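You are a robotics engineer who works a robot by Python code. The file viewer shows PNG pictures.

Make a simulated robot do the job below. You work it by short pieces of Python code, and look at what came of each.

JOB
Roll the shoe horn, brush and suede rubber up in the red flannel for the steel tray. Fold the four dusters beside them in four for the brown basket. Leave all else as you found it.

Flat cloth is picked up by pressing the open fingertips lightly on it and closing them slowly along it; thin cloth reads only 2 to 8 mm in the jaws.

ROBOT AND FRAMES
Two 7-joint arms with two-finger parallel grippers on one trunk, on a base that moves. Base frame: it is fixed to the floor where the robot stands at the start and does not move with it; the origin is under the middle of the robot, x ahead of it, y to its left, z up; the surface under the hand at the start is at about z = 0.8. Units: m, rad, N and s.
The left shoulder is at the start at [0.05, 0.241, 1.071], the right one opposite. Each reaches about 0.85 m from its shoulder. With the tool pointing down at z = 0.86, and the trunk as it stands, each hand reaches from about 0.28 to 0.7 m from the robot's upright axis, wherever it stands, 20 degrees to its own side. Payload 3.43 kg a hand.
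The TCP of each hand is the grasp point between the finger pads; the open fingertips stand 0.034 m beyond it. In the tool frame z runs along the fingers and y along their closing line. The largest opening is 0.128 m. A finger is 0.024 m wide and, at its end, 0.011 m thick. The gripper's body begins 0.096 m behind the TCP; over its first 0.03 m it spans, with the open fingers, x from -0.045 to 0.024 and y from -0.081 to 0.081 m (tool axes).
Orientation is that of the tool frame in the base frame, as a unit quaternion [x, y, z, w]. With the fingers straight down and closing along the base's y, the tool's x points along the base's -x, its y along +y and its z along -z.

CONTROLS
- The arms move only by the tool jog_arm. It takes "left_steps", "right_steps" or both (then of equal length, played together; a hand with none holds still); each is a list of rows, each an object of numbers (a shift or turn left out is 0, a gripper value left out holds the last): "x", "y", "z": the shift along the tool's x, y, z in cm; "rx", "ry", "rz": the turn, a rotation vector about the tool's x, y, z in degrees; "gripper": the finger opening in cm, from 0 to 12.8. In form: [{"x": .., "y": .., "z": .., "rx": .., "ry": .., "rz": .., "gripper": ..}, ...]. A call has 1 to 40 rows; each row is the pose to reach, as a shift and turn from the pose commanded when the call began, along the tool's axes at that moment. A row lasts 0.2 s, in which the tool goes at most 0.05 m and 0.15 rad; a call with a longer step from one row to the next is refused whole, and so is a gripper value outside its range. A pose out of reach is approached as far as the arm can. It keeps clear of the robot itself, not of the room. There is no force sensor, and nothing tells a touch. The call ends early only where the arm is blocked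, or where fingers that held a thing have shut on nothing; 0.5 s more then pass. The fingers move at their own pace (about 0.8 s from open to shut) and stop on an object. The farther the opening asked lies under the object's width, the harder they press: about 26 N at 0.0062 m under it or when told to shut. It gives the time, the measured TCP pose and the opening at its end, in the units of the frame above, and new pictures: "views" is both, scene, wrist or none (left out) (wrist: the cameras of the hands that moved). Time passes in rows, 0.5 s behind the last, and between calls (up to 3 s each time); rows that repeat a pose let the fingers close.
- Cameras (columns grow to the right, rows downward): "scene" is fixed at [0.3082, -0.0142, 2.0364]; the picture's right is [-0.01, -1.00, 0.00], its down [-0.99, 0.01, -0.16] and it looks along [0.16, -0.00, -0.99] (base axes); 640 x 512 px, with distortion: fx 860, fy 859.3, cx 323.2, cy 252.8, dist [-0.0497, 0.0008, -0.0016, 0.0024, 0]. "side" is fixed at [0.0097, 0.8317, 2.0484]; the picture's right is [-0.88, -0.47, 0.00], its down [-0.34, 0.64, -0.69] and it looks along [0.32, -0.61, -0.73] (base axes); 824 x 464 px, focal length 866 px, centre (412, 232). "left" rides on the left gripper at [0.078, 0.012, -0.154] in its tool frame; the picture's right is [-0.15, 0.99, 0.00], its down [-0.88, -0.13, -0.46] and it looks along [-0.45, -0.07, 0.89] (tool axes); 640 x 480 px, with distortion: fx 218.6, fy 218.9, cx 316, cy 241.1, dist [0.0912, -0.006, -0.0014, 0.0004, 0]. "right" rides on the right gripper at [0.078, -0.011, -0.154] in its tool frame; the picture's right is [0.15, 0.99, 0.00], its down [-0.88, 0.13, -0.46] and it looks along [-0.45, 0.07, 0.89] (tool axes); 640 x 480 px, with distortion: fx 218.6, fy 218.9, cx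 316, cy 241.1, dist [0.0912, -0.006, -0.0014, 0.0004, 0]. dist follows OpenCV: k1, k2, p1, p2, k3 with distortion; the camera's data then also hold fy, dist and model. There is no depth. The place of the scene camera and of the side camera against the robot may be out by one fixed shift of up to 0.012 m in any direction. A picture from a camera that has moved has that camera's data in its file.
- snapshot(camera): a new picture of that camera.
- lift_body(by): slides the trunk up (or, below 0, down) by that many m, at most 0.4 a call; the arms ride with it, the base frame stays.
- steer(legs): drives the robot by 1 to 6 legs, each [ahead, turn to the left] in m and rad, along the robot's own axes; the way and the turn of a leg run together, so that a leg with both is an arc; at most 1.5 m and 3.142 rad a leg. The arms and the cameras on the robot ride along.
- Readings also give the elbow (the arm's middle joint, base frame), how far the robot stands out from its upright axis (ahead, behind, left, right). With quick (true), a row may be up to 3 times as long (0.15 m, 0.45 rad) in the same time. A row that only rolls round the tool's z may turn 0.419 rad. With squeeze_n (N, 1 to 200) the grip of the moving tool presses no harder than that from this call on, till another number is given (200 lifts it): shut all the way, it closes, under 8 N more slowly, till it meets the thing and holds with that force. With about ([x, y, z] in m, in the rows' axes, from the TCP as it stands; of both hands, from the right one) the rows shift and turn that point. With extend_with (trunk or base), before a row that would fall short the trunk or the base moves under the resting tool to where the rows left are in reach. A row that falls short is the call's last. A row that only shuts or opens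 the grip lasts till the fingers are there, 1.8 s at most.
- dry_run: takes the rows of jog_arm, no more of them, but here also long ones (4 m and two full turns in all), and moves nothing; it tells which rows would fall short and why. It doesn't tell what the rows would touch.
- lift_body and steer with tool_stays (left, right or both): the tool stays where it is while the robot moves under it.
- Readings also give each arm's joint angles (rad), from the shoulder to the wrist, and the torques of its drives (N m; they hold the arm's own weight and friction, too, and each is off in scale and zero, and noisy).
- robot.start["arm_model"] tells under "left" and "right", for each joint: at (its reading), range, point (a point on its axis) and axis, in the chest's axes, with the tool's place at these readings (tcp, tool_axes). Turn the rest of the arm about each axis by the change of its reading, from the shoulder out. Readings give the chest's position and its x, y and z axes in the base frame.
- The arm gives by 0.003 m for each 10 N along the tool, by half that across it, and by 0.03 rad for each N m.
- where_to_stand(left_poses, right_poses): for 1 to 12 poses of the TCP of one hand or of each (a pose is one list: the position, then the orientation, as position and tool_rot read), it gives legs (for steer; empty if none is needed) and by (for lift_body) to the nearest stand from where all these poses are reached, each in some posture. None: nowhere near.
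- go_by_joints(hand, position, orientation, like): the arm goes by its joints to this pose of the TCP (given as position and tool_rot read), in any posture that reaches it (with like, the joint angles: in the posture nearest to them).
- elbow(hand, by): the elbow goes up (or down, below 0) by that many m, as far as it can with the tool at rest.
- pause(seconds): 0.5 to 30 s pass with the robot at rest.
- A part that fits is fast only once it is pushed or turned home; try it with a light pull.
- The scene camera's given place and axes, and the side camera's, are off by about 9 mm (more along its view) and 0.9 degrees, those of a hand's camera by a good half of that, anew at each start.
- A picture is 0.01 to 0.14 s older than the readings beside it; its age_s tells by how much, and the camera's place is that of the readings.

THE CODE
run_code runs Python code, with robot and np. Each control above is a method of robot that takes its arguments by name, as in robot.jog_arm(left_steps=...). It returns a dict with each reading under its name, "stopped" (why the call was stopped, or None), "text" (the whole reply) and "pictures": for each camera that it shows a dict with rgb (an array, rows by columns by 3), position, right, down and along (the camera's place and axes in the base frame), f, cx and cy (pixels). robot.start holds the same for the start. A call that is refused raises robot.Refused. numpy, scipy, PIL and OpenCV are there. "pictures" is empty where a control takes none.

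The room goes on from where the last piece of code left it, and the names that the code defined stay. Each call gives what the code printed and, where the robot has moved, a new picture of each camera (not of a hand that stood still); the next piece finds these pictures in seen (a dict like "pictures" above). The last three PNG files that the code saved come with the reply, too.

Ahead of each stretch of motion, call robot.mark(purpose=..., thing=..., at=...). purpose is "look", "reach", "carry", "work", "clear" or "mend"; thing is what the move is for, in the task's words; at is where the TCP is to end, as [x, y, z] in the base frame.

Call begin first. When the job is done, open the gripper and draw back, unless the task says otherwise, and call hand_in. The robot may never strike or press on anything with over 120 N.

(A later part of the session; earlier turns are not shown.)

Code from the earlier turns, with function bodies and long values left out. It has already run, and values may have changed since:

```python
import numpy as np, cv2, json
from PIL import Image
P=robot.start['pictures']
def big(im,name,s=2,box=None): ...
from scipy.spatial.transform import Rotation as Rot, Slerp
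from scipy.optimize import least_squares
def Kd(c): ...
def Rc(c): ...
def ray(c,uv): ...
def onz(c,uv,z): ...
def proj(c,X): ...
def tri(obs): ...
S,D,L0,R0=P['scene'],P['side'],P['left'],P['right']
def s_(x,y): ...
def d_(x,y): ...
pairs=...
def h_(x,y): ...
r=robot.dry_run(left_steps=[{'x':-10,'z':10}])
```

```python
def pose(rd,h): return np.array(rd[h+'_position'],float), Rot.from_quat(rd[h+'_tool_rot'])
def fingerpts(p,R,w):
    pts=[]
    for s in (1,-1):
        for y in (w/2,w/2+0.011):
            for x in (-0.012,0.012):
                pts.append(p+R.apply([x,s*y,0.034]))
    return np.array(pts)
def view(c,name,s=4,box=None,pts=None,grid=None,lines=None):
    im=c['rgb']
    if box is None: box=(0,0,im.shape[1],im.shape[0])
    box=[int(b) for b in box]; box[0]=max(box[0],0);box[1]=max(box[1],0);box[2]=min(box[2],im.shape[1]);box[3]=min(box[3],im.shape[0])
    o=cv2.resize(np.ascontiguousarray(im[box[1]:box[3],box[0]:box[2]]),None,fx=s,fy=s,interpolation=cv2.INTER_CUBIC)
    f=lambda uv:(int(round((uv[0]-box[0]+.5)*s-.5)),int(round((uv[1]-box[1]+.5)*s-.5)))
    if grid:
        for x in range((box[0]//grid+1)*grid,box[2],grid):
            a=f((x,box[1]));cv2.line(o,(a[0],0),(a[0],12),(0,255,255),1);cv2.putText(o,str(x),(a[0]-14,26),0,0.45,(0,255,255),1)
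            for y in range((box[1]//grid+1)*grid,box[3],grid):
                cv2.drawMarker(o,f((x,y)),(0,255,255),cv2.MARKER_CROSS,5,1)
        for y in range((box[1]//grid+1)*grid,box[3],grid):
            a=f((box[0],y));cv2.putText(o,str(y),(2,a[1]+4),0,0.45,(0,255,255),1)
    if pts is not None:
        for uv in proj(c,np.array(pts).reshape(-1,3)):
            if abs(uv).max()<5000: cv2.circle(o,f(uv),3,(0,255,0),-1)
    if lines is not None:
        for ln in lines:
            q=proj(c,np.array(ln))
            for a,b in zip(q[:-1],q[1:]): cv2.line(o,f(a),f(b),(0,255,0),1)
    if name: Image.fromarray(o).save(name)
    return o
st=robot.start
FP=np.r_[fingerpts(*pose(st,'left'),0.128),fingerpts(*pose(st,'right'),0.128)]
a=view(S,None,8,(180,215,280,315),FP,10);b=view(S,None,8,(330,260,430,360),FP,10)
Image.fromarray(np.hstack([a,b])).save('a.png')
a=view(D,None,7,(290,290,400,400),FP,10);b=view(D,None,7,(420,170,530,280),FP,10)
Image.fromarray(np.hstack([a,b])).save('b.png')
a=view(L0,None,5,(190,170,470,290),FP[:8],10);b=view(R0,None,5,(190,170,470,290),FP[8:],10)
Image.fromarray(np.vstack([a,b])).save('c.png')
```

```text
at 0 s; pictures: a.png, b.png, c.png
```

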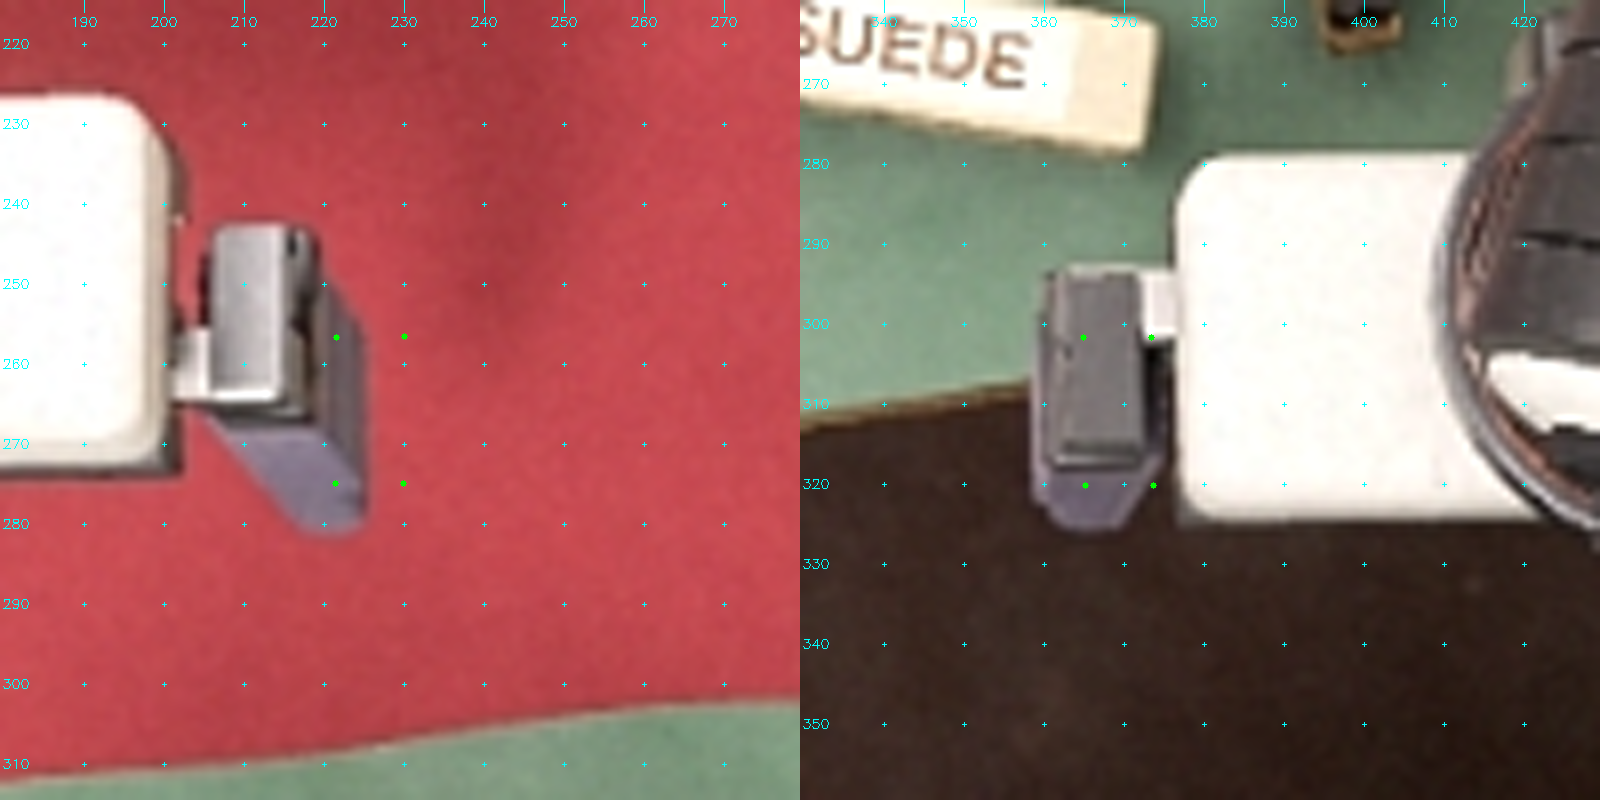

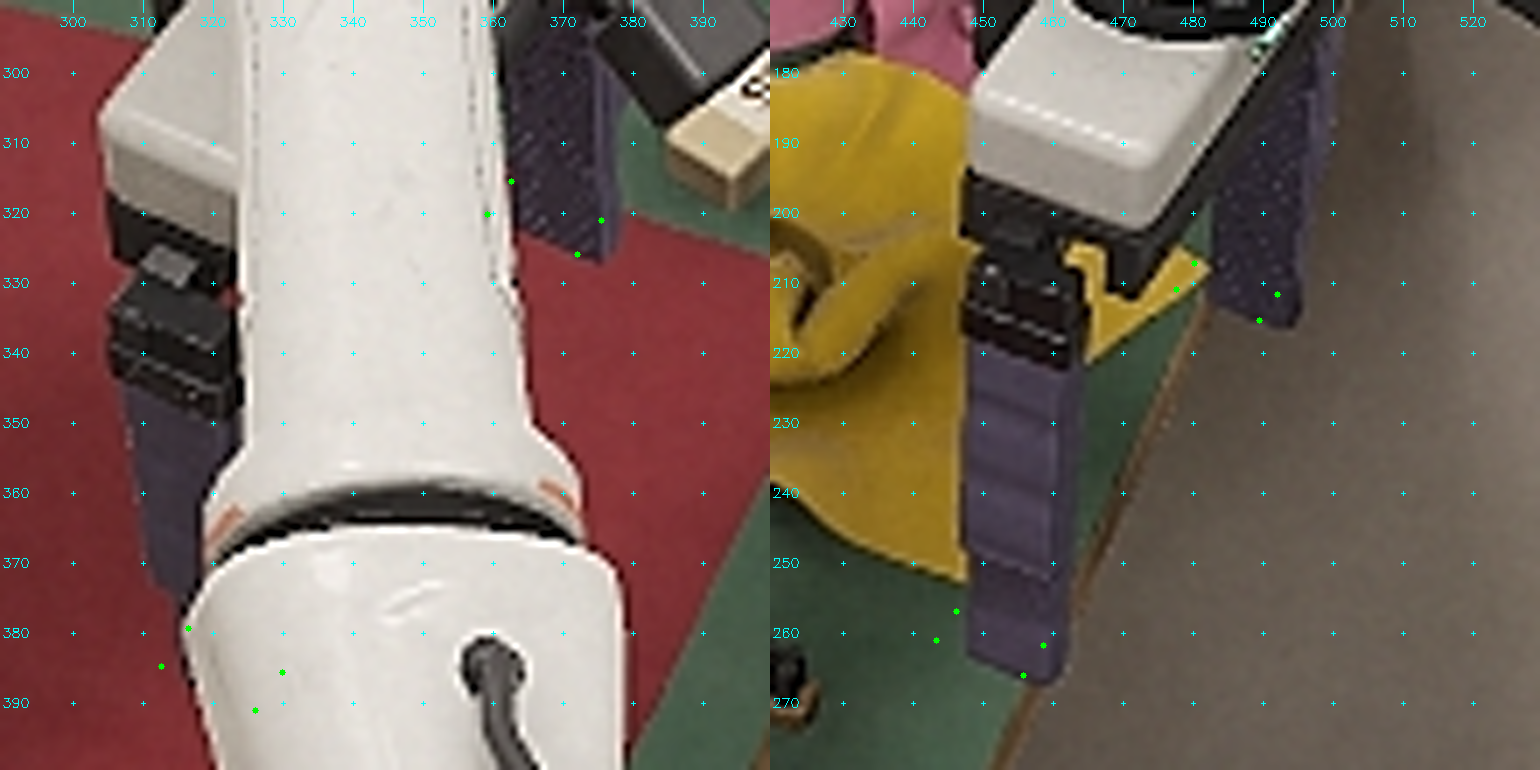

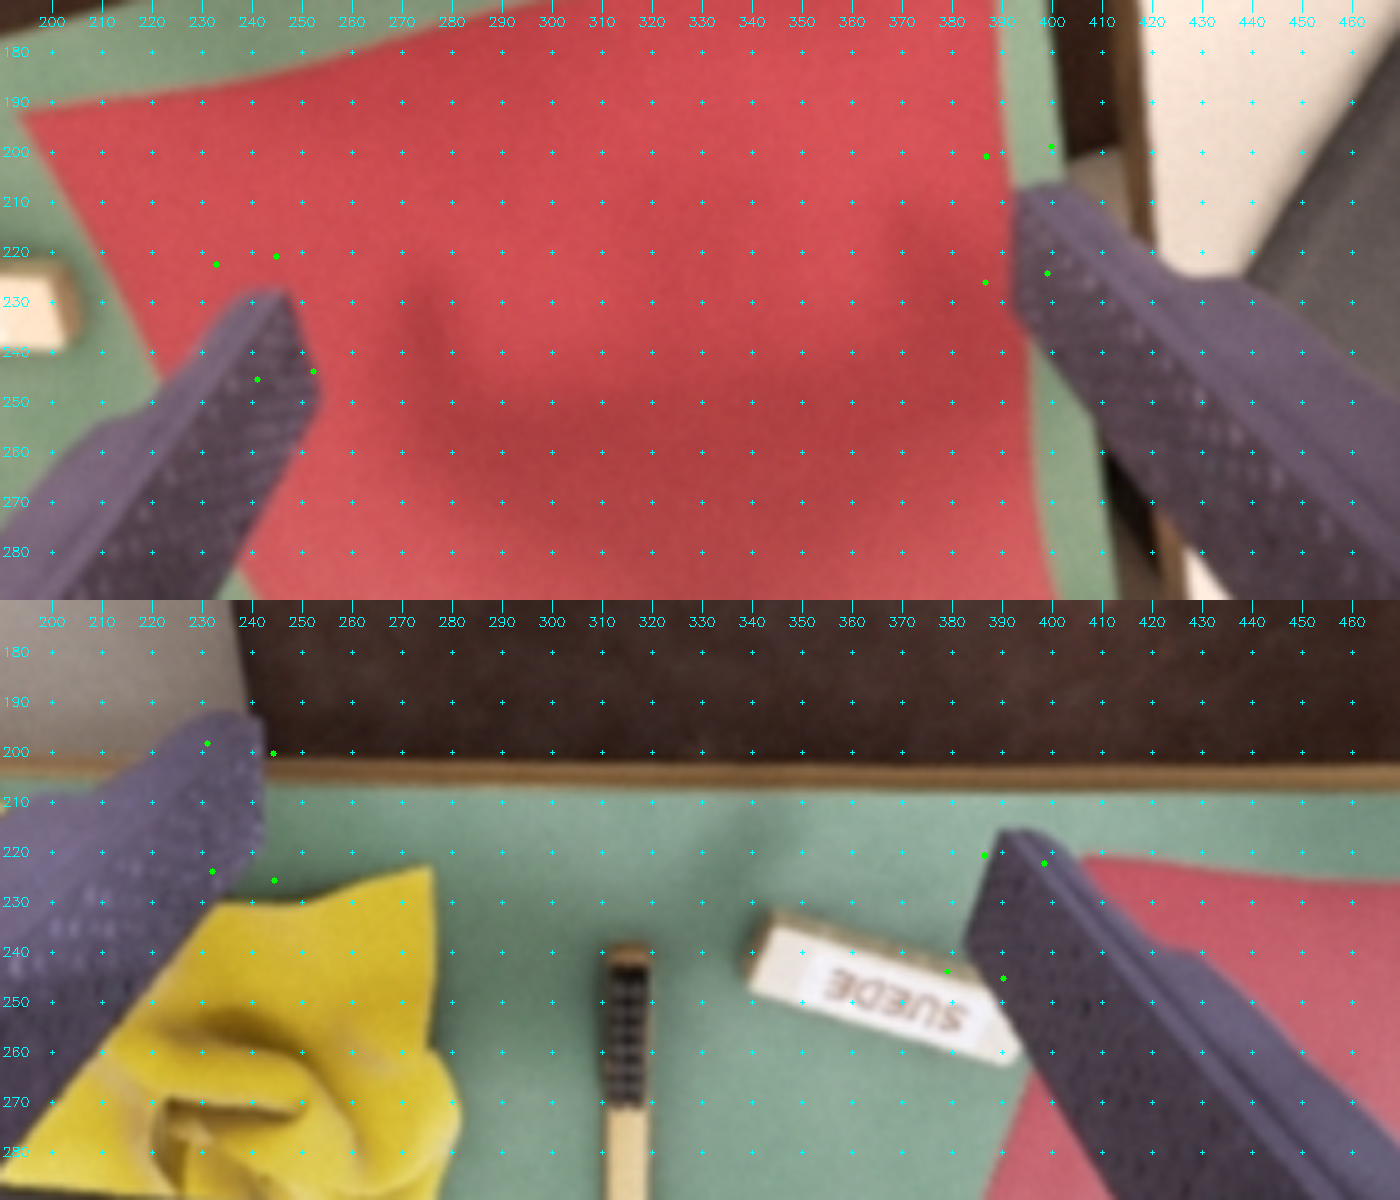

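```python
CN=['scene','side','left','right']
CAL={k:np.zeros(6) for k in CN}
def corr(c,name,x=None):
    x=CAL[name] if x is None else x
    R=Rc(c); o=dict(c)
    o['position']=np.array(c['position'])+x[:3]@R
    R2=Rot.from_rotvec(x[3:]).as_matrix()@R
    o['right'],o['down'],o['along']=R2
    return o
def tp(rd,h,v): p,R=pose(rd,h); return p+R.apply(v)
KN=[('scene',S,tp(st,'left',[.012,-.075,.034]),(225.2,281),1.),
('scene',S,tp(st,'right',[.012,.075,.034]),(361.2,325.7),1.),('scene',S,tp(st,'right',[.012,.064,.034]),(369.5,325.7),1.),
('side',D,tp(st,'right',[-.012,.075,.034]),(447.5,263.3),1.),('side',D,tp(st,'right',[.012,.075,.034]),(459.7,268.2),1.),
('side',D,tp(st,'right',[.012,-.064,.034]),(493.7,217),1.),('side',D,tp(st,'left',[.012,-.064,.034]),(375.5,327.5),1.),
('left',L0,tp(st,'left',[.012,-.064,.034]),(247.3,227.3),1.),('left',L0,tp(st,'left',[-.012,-.064,.034]),(254.3,249.8),1.),
('left',L0,tp(st,'left',[.012,.064,.034]),(392.5,207),1.),('left',L0,tp(st,'left',[-.012,.064,.034]),(392,232.3),1.),
('right',R0,tp(st,'right',[.012,-.064,.034]),(242.3,192.5),1.),('right',R0,tp(st,'right',[-.012,-.064,.034]),(242.5,218),1.),
('right',R0,tp(st,'right',[.012,.064,.034]),(389.7,215.3),1.),('right',R0,tp(st,'right',[-.012,.064,.034]),(382.5,238),1.)]
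# free points: name -> (height above the table or None, observations)
FR={'flFL':(0.002,[('scene',S,s_(247,319)),('side',D,d_(376,806)),('left',L0,h_(1017,767))]),
'flFR':(0.002,[('scene',S,s_(713,254)),('side',D,d_(533,568))]),
'flNR':(0.002,[('scene',S,s_(773,754)),('side',D,d_(832,663)),('left',L0,h_(485,482))]),
'flNL':(0.002,[('left',L0,h_(974,337)),('right',R0,h_(1553,557))]),
'tabNL':(0.0,[('scene',S,s_(278,861)),('left',L0,h_(986,281)),('right',R0,h_(1597,517))]),
'yel':(0.002,[('scene',S,s_(1363,696)),('side',D,d_(964,414)),('right',R0,h_(437,515))]),
'yel2':(None,[('left',L0,h_(173,575)),('right',R0,h_(692,557))]),
'pink':(None,[('scene',S,s_(1398,648)),('right',R0,h_(404,553))]),
'horn':(None,[('scene',S,s_(1312,305)),('side',D,d_(756,347)),('left',L0,h_(192,870))]),
'rub':(None,[('scene',S,(300+376/5-.4,90+864/5-.4)),('side',D,(250+828/5-.4,100+899/5-.4)),('right',R0,(340,247.2)),('left',L0,h_(345,597))]),
'shelf':(None,[('scene',S,s_(1036,202)),('side',D,d_(688,226))]),
'org':(None,[('scene',S,s_(979,69)),('side',D,d_(531,417))]),
}
ZPRIOR=[0.80,0.01]
def bundle(verbose=True):
    global ZT
    names=list(FR)
    X0=np.array([tri([(corr(c,n),uv) for n,c,uv in FR[k][1]])[0] for k in names])
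    def res(x):
        cal={k:x[6*i:6*i+6] for i,k in enumerate(CN)}; zt=x[24]; X=x[25:].reshape(-1,3); r=[]
        for k in CN:
            sp,sr=(0.008,0.009) if k in('scene','side') else (0.003,0.006)
            r+=list(cal[k][:3]/sp)+list(cal[k][3:]/sr)
        r.append((zt-ZPRIOR[0])/ZPRIOR[1])
        for n,c,Xk,uv,sg in KN: r+=list((proj(corr(c,n,cal[n]),Xk)-uv)/sg)
        for k,Xi in zip(names,X):
            if FR[k][0] is not None: r.append((Xi[2]-zt-FR[k][0])/0.001)
            for n,c,uv in FR[k][1]: r+=list((proj(corr(c,n,cal[n]),Xi)-uv)/0.8)
        return np.array(r)
    o=least_squares(res,np.r_[np.concatenate([CAL[k] for k in CN]),0.8,X0.ravel()],loss='soft_l1',x_scale=0.01)
    for i,k in enumerate(CN): CAL[k]=o.x[6*i:6*i+6]
    ZT=o.x[24]
    cov=np.linalg.inv(o.jac.T@o.jac)
    if verbose:
        print('rms',np.sqrt(np.mean(o.fun**2)),'max',abs(o.fun).max(),'ZT',ZT,'+-',cov[24,24]**.5); print(CAL)
        for k,Xi in zip(names,o.x[25:].reshape(-1,3)): print(k,Xi)
    return dict(zip(names,o.x[25:].reshape(-1,3)))
PT=bundle()
Sc,Dc=corr(S,'scene'),corr(D,'side')
e=onz(Sc,[s_(278,861),s_(1600,661)],ZT); d=e[0]-e[1]; print(e,np.degrees(np.arctan2(-d[0],d[1])))
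```

```text
rms 0.4737806869951853 max 1.9339810916709614 ZT 0.7953582783970544 +- 0.0021121811833115056
{'scene': array([ 0.0052, -0.0009,  0.0062, -0.0057, -0.0004, -0.0064]), 'side': array([-0.0022, -0.0033,  0.0008,  0.0003,  0.003 ,  0.0019]), 'left': array([-0.0027, -0.0052,  0.0033, -0.0037,  0.0037,  0.0016]), 'right': array([-0.0001,  0.0042,  0.0058,  0.0061,  0.0034,  0.0032])}
flFL [0.719  0.3134 0.7976]
flFR [0.7548 0.0336 0.7971]
flNR [0.4528 0.0003 0.7973]
flNL [0.4177 0.2805 0.7974]
tabNL [0.3945 0.286  0.7953]
yel [ 0.4816 -0.3421  0.7974]
yel2 [ 0.485  -0.196   0.7976]
pink [ 0.5095 -0.3646  0.7961]
horn [ 0.7161 -0.324   0.8033]
rub [ 0.5047 -0.0945  0.815 ]
shelf [ 0.6564 -0.1233  1.1316]
org [ 0.8712 -0.1299  0.7976]
[[ 0.394   0.286   0.7954]
 [ 0.5001 -0.4831  0.7954]] 7.853445161184631
at 0 s; pictures: none, as the robot has not moved
```

```python
TH=np.radians(7.85); RT=Rot.from_euler('z',TH); O=np.array([0.3943,0.286,0.0])
def W(p): return RT.apply(np.array(p,float))+O+[0,0,ZT]     # table frame -> base
def T(p): return RT.inv().apply(np.array(p,float)-O-[0,0,ZT])
def top(c,name=None,a=(-0.04,0.48),b=(-0.86,0.04),h=0.0,ppm=1800,g=0.05,pts=None):
    na,nb=int((a[1]-a[0])*ppm),int((b[1]-b[0])*ppm)
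    A,B=np.meshgrid(a[1]-(np.arange(na)+.5)/ppm,b[1]-(np.arange(nb)+.5)/ppm,indexing='ij')
    X=W(np.c_[A.ravel(),B.ravel(),np.full(A.size,h)])
    Y=(X-c['position'])@Rc(c).T; K,d=Kd(c); z=np.maximum(Y[:,2],1e-3); x,y=Y[:,0]/z,Y[:,1]/z; r2=x*x+y*y
    k=1+d[0]*r2+d[1]*r2*r2
    u=K[0,0]*(x*k+2*d[2]*x*y+d[3]*(r2+2*x*x))+K[0,2]; v=K[1,1]*(y*k+d[2]*(r2+2*y*y)+2*d[3]*x*y)+K[1,2]
    u[r2>5]=-10
    o=cv2.remap(np.ascontiguousarray(c['rgb']),u.reshape(na,nb).astype('f4'),v.reshape(na,nb).astype('f4'),cv2.INTER_CUBIC)
    f=lambda aa,bb:(int(round((b[1]-bb)*ppm-.5)),int(round((a[1]-aa)*ppm-.5)))
    if g:
        As=np.arange(np.ceil(a[0]/g),np.floor(a[1]/g)+1)*g; Bs=np.arange(np.ceil(b[0]/g),np.floor(b[1]/g)+1)*g
        for aa in As:
            cv2.putText(o,'%.2f'%aa,(2,f(aa,0)[1]+4),0,0.45,(0,255,255),1)
            for bb in Bs: cv2.drawMarker(o,f(aa,bb),(0,255,255),cv2.MARKER_CROSS,7,1)
        for bb in Bs: cv2.putText(o,'%.2f'%bb,(f(0,bb)[0]-20,14),0,0.45,(0,255,255),1)
    if pts is not None:
        for p in pts: cv2.circle(o,f(p[0],p[1]),3,(0,255,0),-1)
    if name: Image.fromarray(o).save(name)
    return o
top(Sc,'a.png');top(Dc,'b.png')
for k,v in PT.items(): print(k,T(v))
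zs=PT['shelf'][2]
print('shelf',T(onz(Dc,[d_(443,168),d_(688,226),d_(839,5)],zs)),T(onz(Sc,[s_(1036,202),s_(1600,120),s_(1003,0)],zs)))
print('shelf under',[T(onz(Dc,d_(688,239),z)) for z in (zs-0.015,zs-0.02)])
print('table',T(onz(Dc,[d_(248,780),d_(634,236),d_(870,274)],ZT)),T(onz(corr(R0,'right'),h_(77,500),ZT)))
print('wall',T(onz(Sc,[s_(1325,712),s_(1430,1280)],0.0)))
print('robot',T([0,0,0]))
view(Dc,'c.png',5,(210,0,440,130),grid=10);
```

```text
flFL [ 0.3254 -0.0172  0.0022]
flFR [ 0.3226 -0.2993  0.0018]
flNR [ 0.0189 -0.291   0.002 ]
flNL [ 0.0224 -0.0087  0.002 ]
tabNL [ 0.0002 -0.     -0.0001]
yel [ 0.0007 -0.6342  0.0021]
yel2 [ 0.0241 -0.4899  0.0022]
pink [ 0.0252 -0.6603  0.0008]
horn [ 0.2355 -0.6483  0.0079]
rub [ 0.0574 -0.392   0.0196]
shelf [ 0.2038 -0.4413  0.3363]
org [ 0.4156 -0.4772  0.0022]
shelf [[ 0.436  -0.4405  0.3363]
 [ 0.2038 -0.4413  0.3363]
 [ 0.2019 -0.8056  0.3363]] [[ 0.2037 -0.4413  0.3363]
 [ 0.2048 -0.6966  0.3363]
 [ 0.3003 -0.4428  0.3363]]
shelf under [array([ 0.2051, -0.4421,  0.3213]), array([ 0.2078, -0.4477,  0.3163])]
table [[ 0.4426 -0.0037  0.    ]
 [ 0.44   -0.7813  0.    ]
 [ 0.1657 -0.812   0.    ]] [-0.0008 -0.814  -0.    ]
wall [[ 0.0719 -0.8173 -0.7954]
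 [-0.4608 -0.8147 -0.7954]]
robot [-0.4297 -0.2295 -0.7954]
at 0 s; pictures: a.png, b.png, c.png
```

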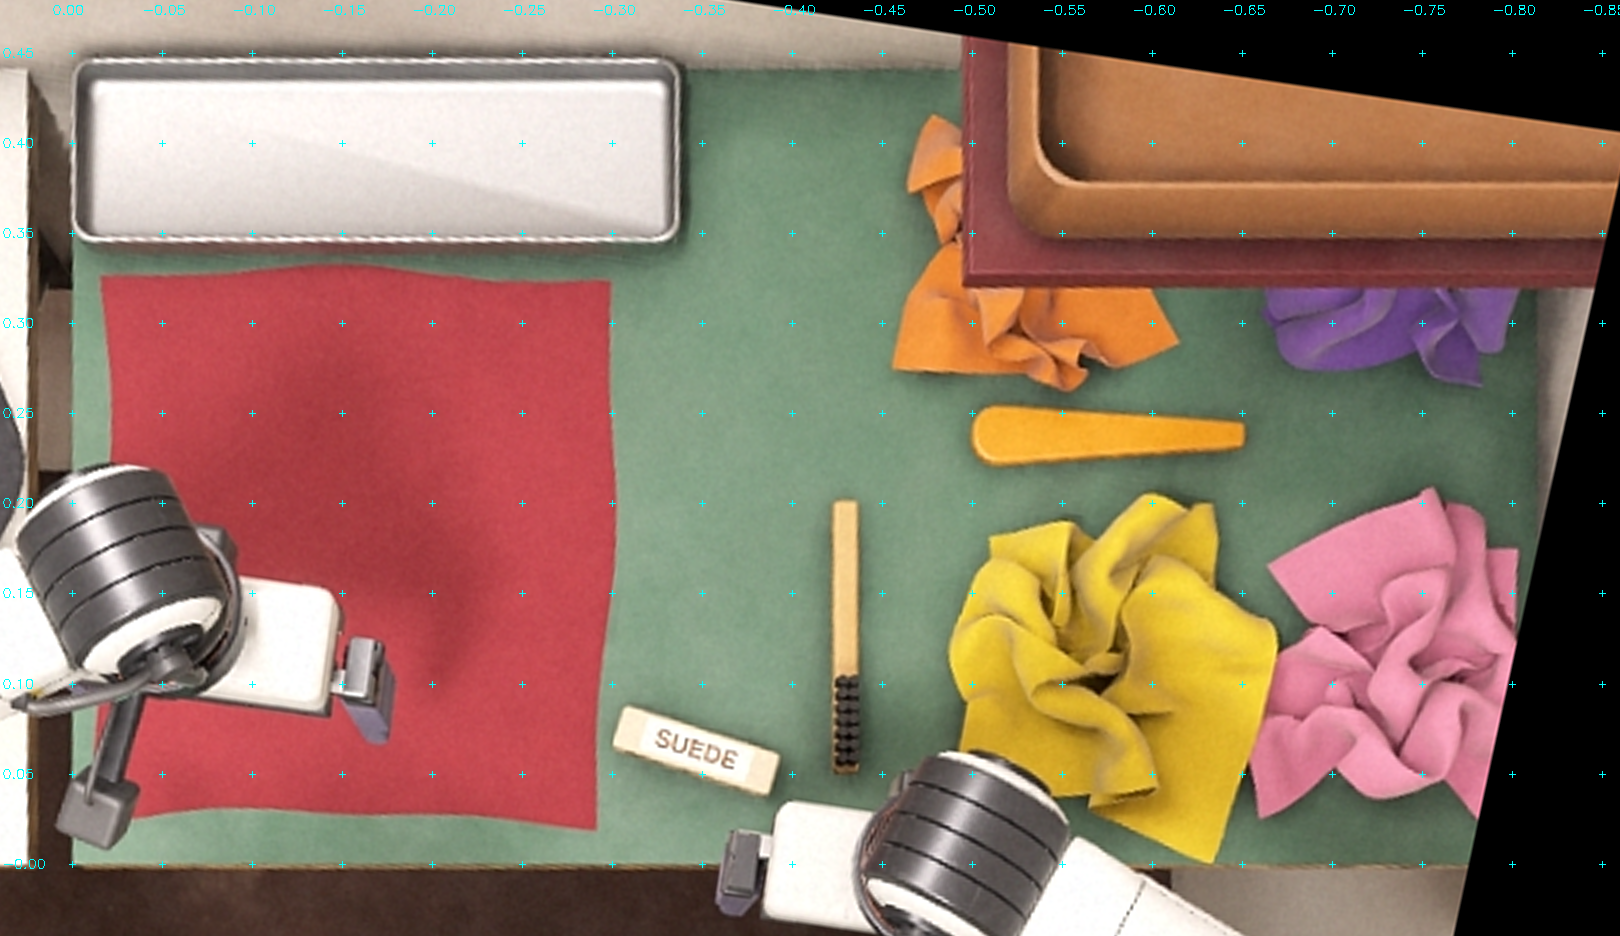

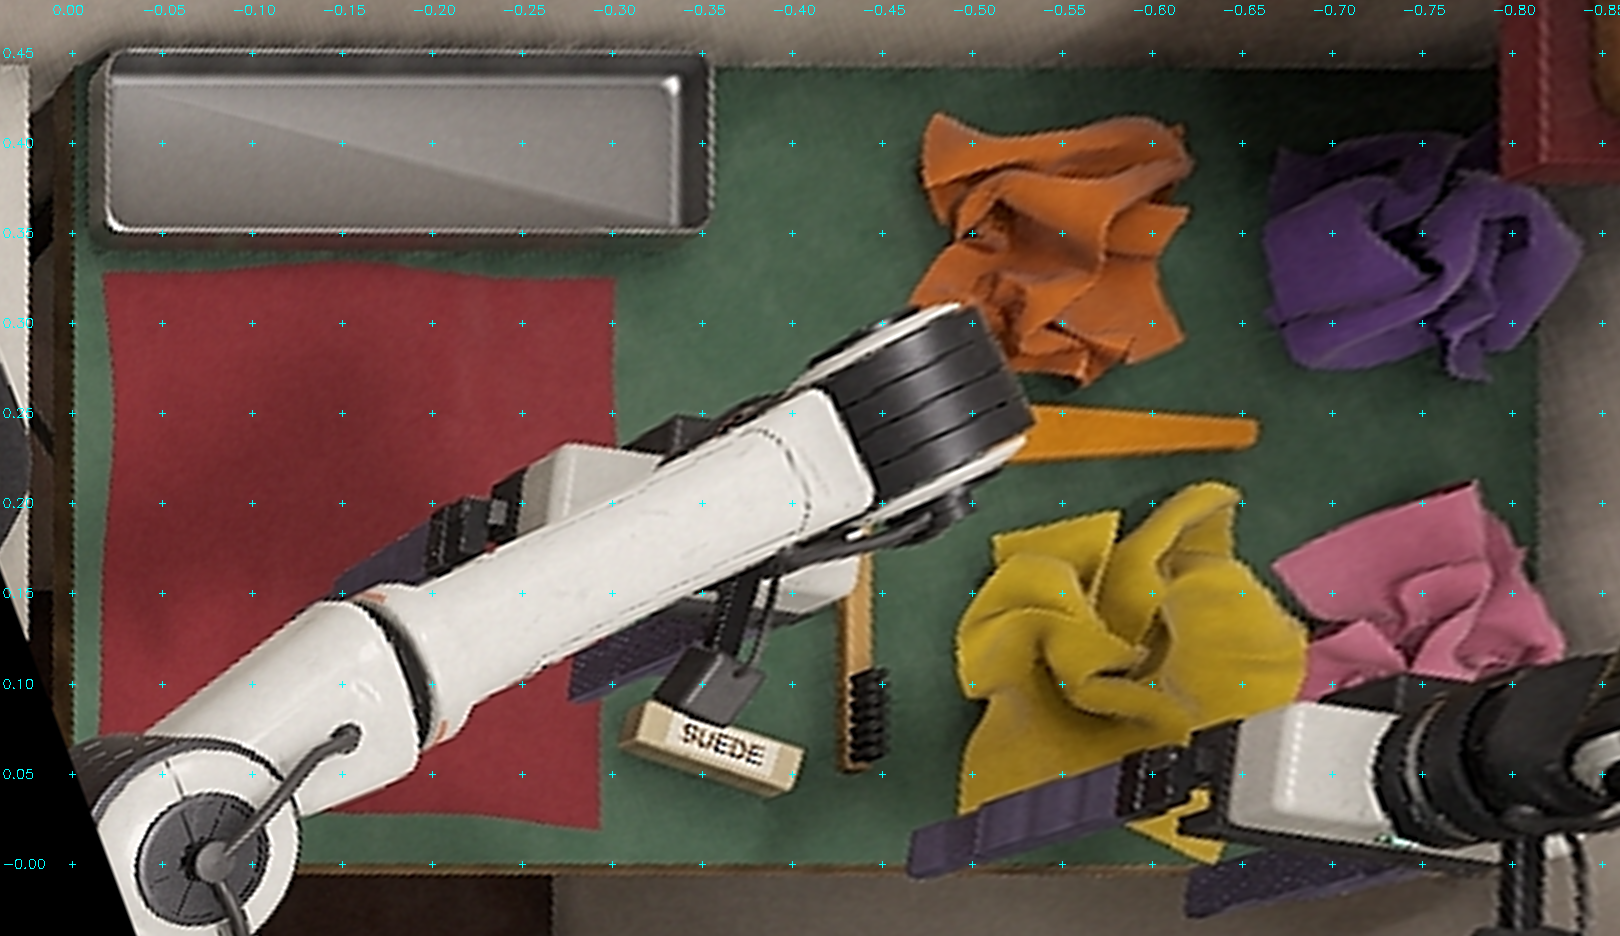

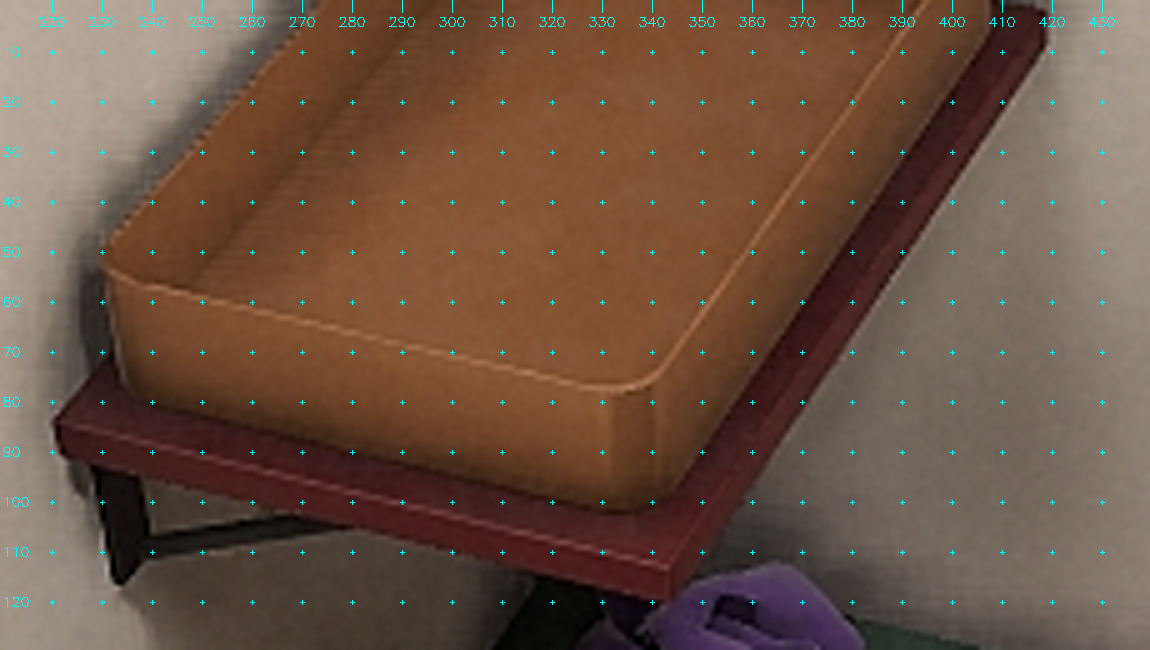

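```python
AM=robot.start['arm_model']
def rodr(a,t):
    K=np.array([[0,-a[2],a[1]],[a[2],0,-a[0]],[-a[1],a[0],0]]);return np.eye(3)+np.sin(t)*K+(1-np.cos(t))*K@K
for h in AM:
    m=AM[h]; m['P']=np.array(m['point']); m['A']=np.array([np.array(a)/np.linalg.norm(a) for a in m['axis']]); m['Q']=np.array(m['at']); m['RG']=np.array(m['range'])
    m['R0']=Rot.from_matrix(np.array(m['tool_axes']).T).as_matrix()
def fk(h,q):
    m=AM[h];R=np.eye(3);t=np.zeros(3);Ps=[];As=[]
    for i in range(7):
        Ps.append(R@m['P'][i]+t);As.append(R@m['A'][i])
        Ri=rodr(m['A'][i],q[i]-m['Q'][i]); t=t+R@(m['P'][i]-Ri@m['P'][i]); R=R@Ri
    return R@np.array(m['tcp'])+t,R@m['R0'],np.array(Ps),np.array(As)
def ik(h,p,R,q,it=60,pull=None):
    q=np.array(q,float);RG=AM[h]['RG']
    for _ in range(it):
        x,Rx,Ps,As=fk(h,q)
        e=np.r_[p-x,0.3*Rot.from_matrix(R@Rx.T).as_rotvec()]
        if np.linalg.norm(e)<2e-4: break
        J=np.vstack([np.cross(As,x-Ps).T,0.3*As.T])
        w=np.ones(7)
        for k in range(2):
            Jw=J*w; dq=w*(Jw.T@np.linalg.solve(Jw@Jw.T+1e-4*np.eye(6),e))
            bad=((q+dq<RG[:,0]+.03)&(dq<0))|((q+dq>RG[:,1]-.03)&(dq>0))
            if not bad.any(): break
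            w[bad]=0.02
        dq*=min(1,0.25/abs(dq).max()); q=np.clip(q+dq,RG[:,0]+.02,RG[:,1]-.02)
    return q,np.linalg.norm(e)
# tool orientation in the table frame: az = azimuth of the camera side (tool x), lean=(toward +a, toward +b) of the hand's top, degrees
RDOWN=Rot.from_matrix(np.array([[1,0,0],[0,-1,0],[0,0,-1.]]))
def ori(az,la=0,lb=0):
    return Rot.from_euler('y',la,degrees=True)*Rot.from_euler('x',-lb,degrees=True)*Rot.from_euler('z',az,degrees=True)*RDOWN
def simT(h,poses,chest,q):
    out=[]
    x,Rx,_,_=fk(h,q);Rx=Rot.from_matrix(Rx)
    for p,R in poses:
        p=np.array(p)-chest; sl=Slerp([0,1],Rot.concatenate([Rx,R]))
        for s in np.linspace(0,1,12)[1:]: q,e=ik(h,x+(p-x)*s,sl(s).as_matrix(),q)
        x,Rx=p,R; Ps=fk(h,q)[2]
        print(h,(p+chest).round(2),'err %.3f'%e,'q',q.round(2),'elbow',(Ps[3]+chest).round(2),'wrist',(Ps[5]+chest).round(2))
    return q
for dz in (0,0.08):
    ch=np.array([-0.30,-0.16,1.0707-ZT+dz]); print('dz',dz)
    simT('right',[((0.238,-0.56,0.04),ori(90,-25)),((0.13,-0.18,0.04),ori(90)),((0.12,-0.43,0.04),ori(170)),((0.15,-0.22,0.04),ori(90,-30,-20)),((0.15,-0.22,0.04),ori(90,55,-20)),((0.385,-0.22,0.05),ori(90,-20,-20)),((0.16,-0.68,0.04),ori(60)),((0.28,-0.77,0.04),ori(0,-35,15)),((0.27,-0.6,0.42),ori(0,-45,0))],ch,st['right_joint angles'])
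print(onz(Sc,s_(920,1157),0.1), onz(corr(L0,'left'),h_(1460,90),0.0), onz(corr(L0,'left'),h_(1600,45),ZT))
```

```text
dz 0
right [ 0.24 -0.56  0.04] err 0.000 q [ 1.66  1.24 -1.75  1.76 -1.79  1.1  -0.99] elbow [-0.13 -0.69  0.28] wrist [ 0.14 -0.56  0.25]
right [ 0.13 -0.18  0.04] err 0.000 q [ 1.65  0.29 -1.67  1.67 -1.5   1.49 -0.2 ] elbow [ 0.05 -0.47  0.3 ] wrist [ 0.13 -0.18  0.28]
right [ 0.12 -0.43  0.04] err 0.000 q [ 1.67  1.04 -1.68  1.97 -1.54  1.52 -2.04] elbow [-0.08 -0.66  0.29] wrist [ 0.12 -0.43  0.28]
right [ 0.15 -0.22  0.04] err 0.000 q [ 1.46  0.75 -1.62  2.21 -2.2   1.13 -0.07] elbow [-0.01 -0.6   0.25] wrist [ 0.04 -0.3   0.23]
right [ 0.15 -0.22  0.04] err 0.000 q [ 1.5   0.06 -2.04  0.52 -0.44  1.97 -0.92] elbow [ 0.06 -0.4   0.24] wrist [ 0.33 -0.3   0.17]
right [ 0.39 -0.22  0.05] err 0.000 q [ 1.78  0.19 -2.15  0.89 -0.9   0.84 -1.14] elbow [ 0.05 -0.44  0.33] wrist [ 0.31 -0.3   0.26]
right [ 0.16 -0.68  0.04] err 0.000 q [ 2.23  1.15 -2.52  1.38 -1.25  1.31 -0.98] elbow [-0.13 -0.68  0.35] wrist [ 0.16 -0.68  0.28]
right [ 0.28 -0.77  0.04] err 0.000 q [ 2.12  1.18 -2.54  1.32 -1.68  0.63  0.34] elbow [-0.13 -0.68  0.33] wrist [ 0.15 -0.71  0.23]
right [ 0.27 -0.6   0.42] err 0.000 q [ 2.69  0.96 -2.21  1.29 -1.28  1.28  0.23] elbow [-0.16 -0.65  0.44] wrist [ 0.1  -0.6   0.59]
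dz 0.08
right [ 0.24 -0.56  0.04] err 0.000 q [ 1.5   1.2  -1.8   1.71 -1.9   0.91 -0.93] elbow [-0.12 -0.68  0.34] wrist [ 0.14 -0.56  0.25]
right [ 0.13 -0.18  0.04] err 0.000 q [ 1.48  0.27 -1.71  1.63 -1.67  1.41 -0.2 ] elbow [ 0.05 -0.47  0.33] wrist [ 0.13 -0.18  0.28]
right [ 0.12 -0.43  0.04] err 0.000 q [ 1.56  1.01 -1.82  1.93 -1.67  1.33 -2.03] elbow [-0.07 -0.65  0.35] wrist [ 0.12 -0.43  0.28]
right [ 0.15 -0.22  0.04] err 0.000 q [ 1.24  0.73 -1.65  2.13 -2.45  1.06 -0.07] elbow [-0.02 -0.59  0.27] wrist [ 0.04 -0.3   0.23]
right [ 0.15 -0.22  0.04] err 0.009 q [ 1.4  -0.07 -2.55  0.33 -0.06  1.92 -1.14] elbow [ 0.05 -0.37  0.29] wrist [ 0.32 -0.3   0.17]
right [ 0.39 -0.22  0.05] err 0.028 q [ 1.43 -0.16 -2.54  0.05 -0.29  1.06 -1.57] elbow [ 0.05 -0.34  0.3 ] wrist [ 0.34 -0.3   0.26]
right [ 0.16 -0.68  0.04] err 0.086 q [ 1.41  0.6  -2.52  0.05 -0.54  1.57 -1.63] elbow [ 0.01 -0.57  0.3 ] wrist [ 0.25 -0.74  0.26]
right [ 0.28 -0.77  0.04] err 0.079 q [ 1.31  0.67 -1.58  0.05 -1.21  0.86 -0.66] elbow [-0.   -0.58  0.29] wrist [ 0.22 -0.77  0.23]
right [ 0.27 -0.6   0.42] err 0.113 q [ 2.18  0.46 -2.46  0.05 -0.61  1.6  -0.43] elbow [-0.01 -0.53  0.51] wrist [ 0.21 -0.66  0.66]
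[ 0.1749 -0.1136  0.1   ] [0.293  1.1547 0.    ] [0.3625 0.5119 0.7954]
at 0 s; pictures: none, as the robot has not moved
```

```python
goal=W([-0.29,-0.16,0])[:2]
def legs_end(legs):
    x=np.zeros(2);th=0
    for d,t in legs:
        c=d*np.sinc(t/2/np.pi); x=x+c*np.array([np.cos(th+t/2),np.sin(th+t/2)]); th+=t
    return x,th
mk=lambda v:[[0.035,v[0]],[v[1],0.0],[0.035,TH-v[0]]]
o=least_squares(lambda v:legs_end(mk(v))[0]-goal,[0.6,0.1]); legs=[[float(a),float(b)] for a,b in mk(o.x)]; print(goal,legs)
robot.mark(purpose='reach',thing='shoe horn, brush and suede rubber',at=[0.58,0.0,0.96])
rd=robot.steer(legs=legs); print(rd['text'])
```

```text
[0.1289 0.0879] [[0.035, 0.744990653381122], [0.08958463078482141, 0.0], [0.035, -0.6079823070995671]]
time: 4.9
left_position: [0.5795, 0.3198, 0.9713]
left_tool_rot: [-0.059, 0.998, 0.0, 0.0]
left_grip_width: 0.1281
left_joint angles: [1.927, 0.656, -1.635, 1.614, -1.281, 1.71, -2.171]
left_joint torques: [12.29, -1.19, 6.61, -2.4, 0.01, -0.06, -0.04]
left_elbow: [0.37, 0.53, 1.16]
right_position: [0.5589, -0.0099, 0.9606]
right_tool_rot: [-0.058, 0.998, 0.001, 0.001]
right_grip_width: 0.1281
right_joint angles: [1.909, 0.661, -1.58, 1.852, -1.258, 1.684, -1.932]
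right_joint torques: [11.47, -2.42, 5.07, -2.6, -0.18, 0.11, 0.14]
right_elbow: [0.468, -0.294, 1.156]
trunk travel left (down, up): [-0.242, 0.159]
robot x, y, heading: [0.1265, 0.0826, 0.121]
stands out: [0.52, 0.28, 0.48, 0.47]
chest position: [0.1288, 0.0843, 1.0707]
chest axes: [[0.993, 0.1182, 0.0001], [-0.1182, 0.993, 0.0001], [-0.0001, -0.0001, 1.0]]
at 5 s; pictures: scene, right, left, side
```

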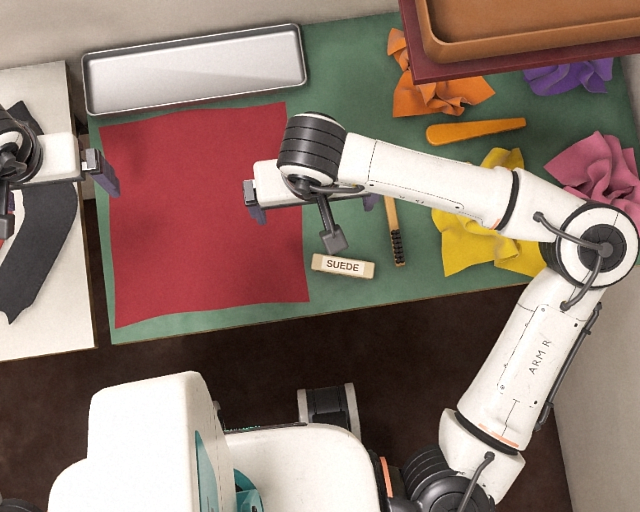

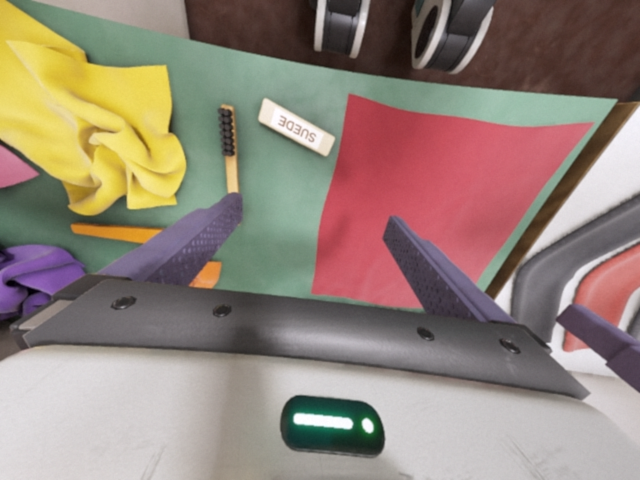

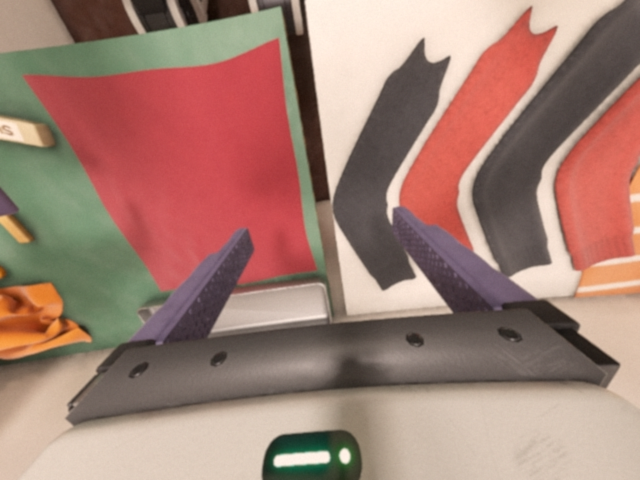

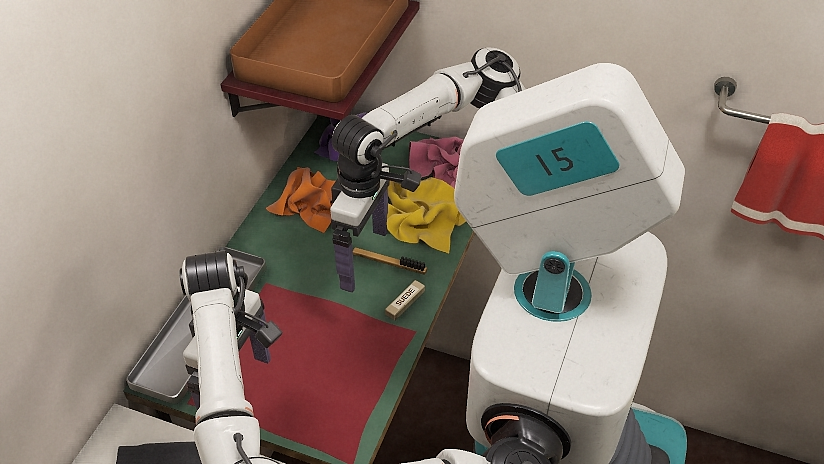

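```python
L1,R1,S1,D1=seen['left'],seen['right'],seen['scene'],seen['side']; st1=rd
def patches(items,name,r=12,s=9,per=7):
    tiles=[]
    for lab,n,c,X in items:
        cc=corr(c,n);uv=proj(cc,X);x0,y0=int(round(uv[0]))-r,int(round(uv[1]))-r
        im=cv2.copyMakeBorder(c['rgb'],50,50,50,50,cv2.BORDER_CONSTANT)
        t=cv2.resize(im[y0+50:y0+50+2*r+1,x0+50:x0+50+2*r+1],None,fx=s,fy=s,interpolation=cv2.INTER_CUBIC)
        cv2.drawMarker(t,(int((uv[0]-x0+.5)*s),int((uv[1]-y0+.5)*s)),(0,255,255),cv2.MARKER_CROSS,9,1)
        cv2.putText(t,'%s %s %.1f %.1f'%(lab,n[:2],uv[0],uv[1]),(2,12),0,0.42,(255,255,255),1)
        t[:1]=0;t[:,:1]=0;tiles.append(t)
    while len(tiles)%per: tiles.append(np.zeros_like(tiles[0]))
    Image.fromarray(np.vstack([np.hstack(tiles[i:i+per]) for i in range(0,len(tiles),per)])).save(name)
it=[(k,'left',L1,PT[k]) for k in('flFL','flNR','flNL','tabNL','org')]+[(k,'right',R1,PT[k]) for k in('flFR','flNR','flNL','tabNL','yel2','horn','rub')]+[(k,'scene',S1,PT[k]) for k in('flFL','flFR','flNR','flNL','tabNL','yel2','org')]+[(k,'side',D1,PT[k]) for k in('flFL','flFR','flNR','yel2','org')]
it+=[('f','scene',S1,tp(st1,'left',[.012,-.075,.034])),('f','scene',S1,tp(st1,'right',[.012,.075,.034])),('f','side',D1,tp(st1,'right',[.012,.075,.034])),('f','side',D1,tp(st1,'left',[.012,-.064,.034]))]
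patches(it,'a.png')
top(corr(R1,'right'),'b.png')
```

```text
at 5 s; pictures: a.png, b.png
```

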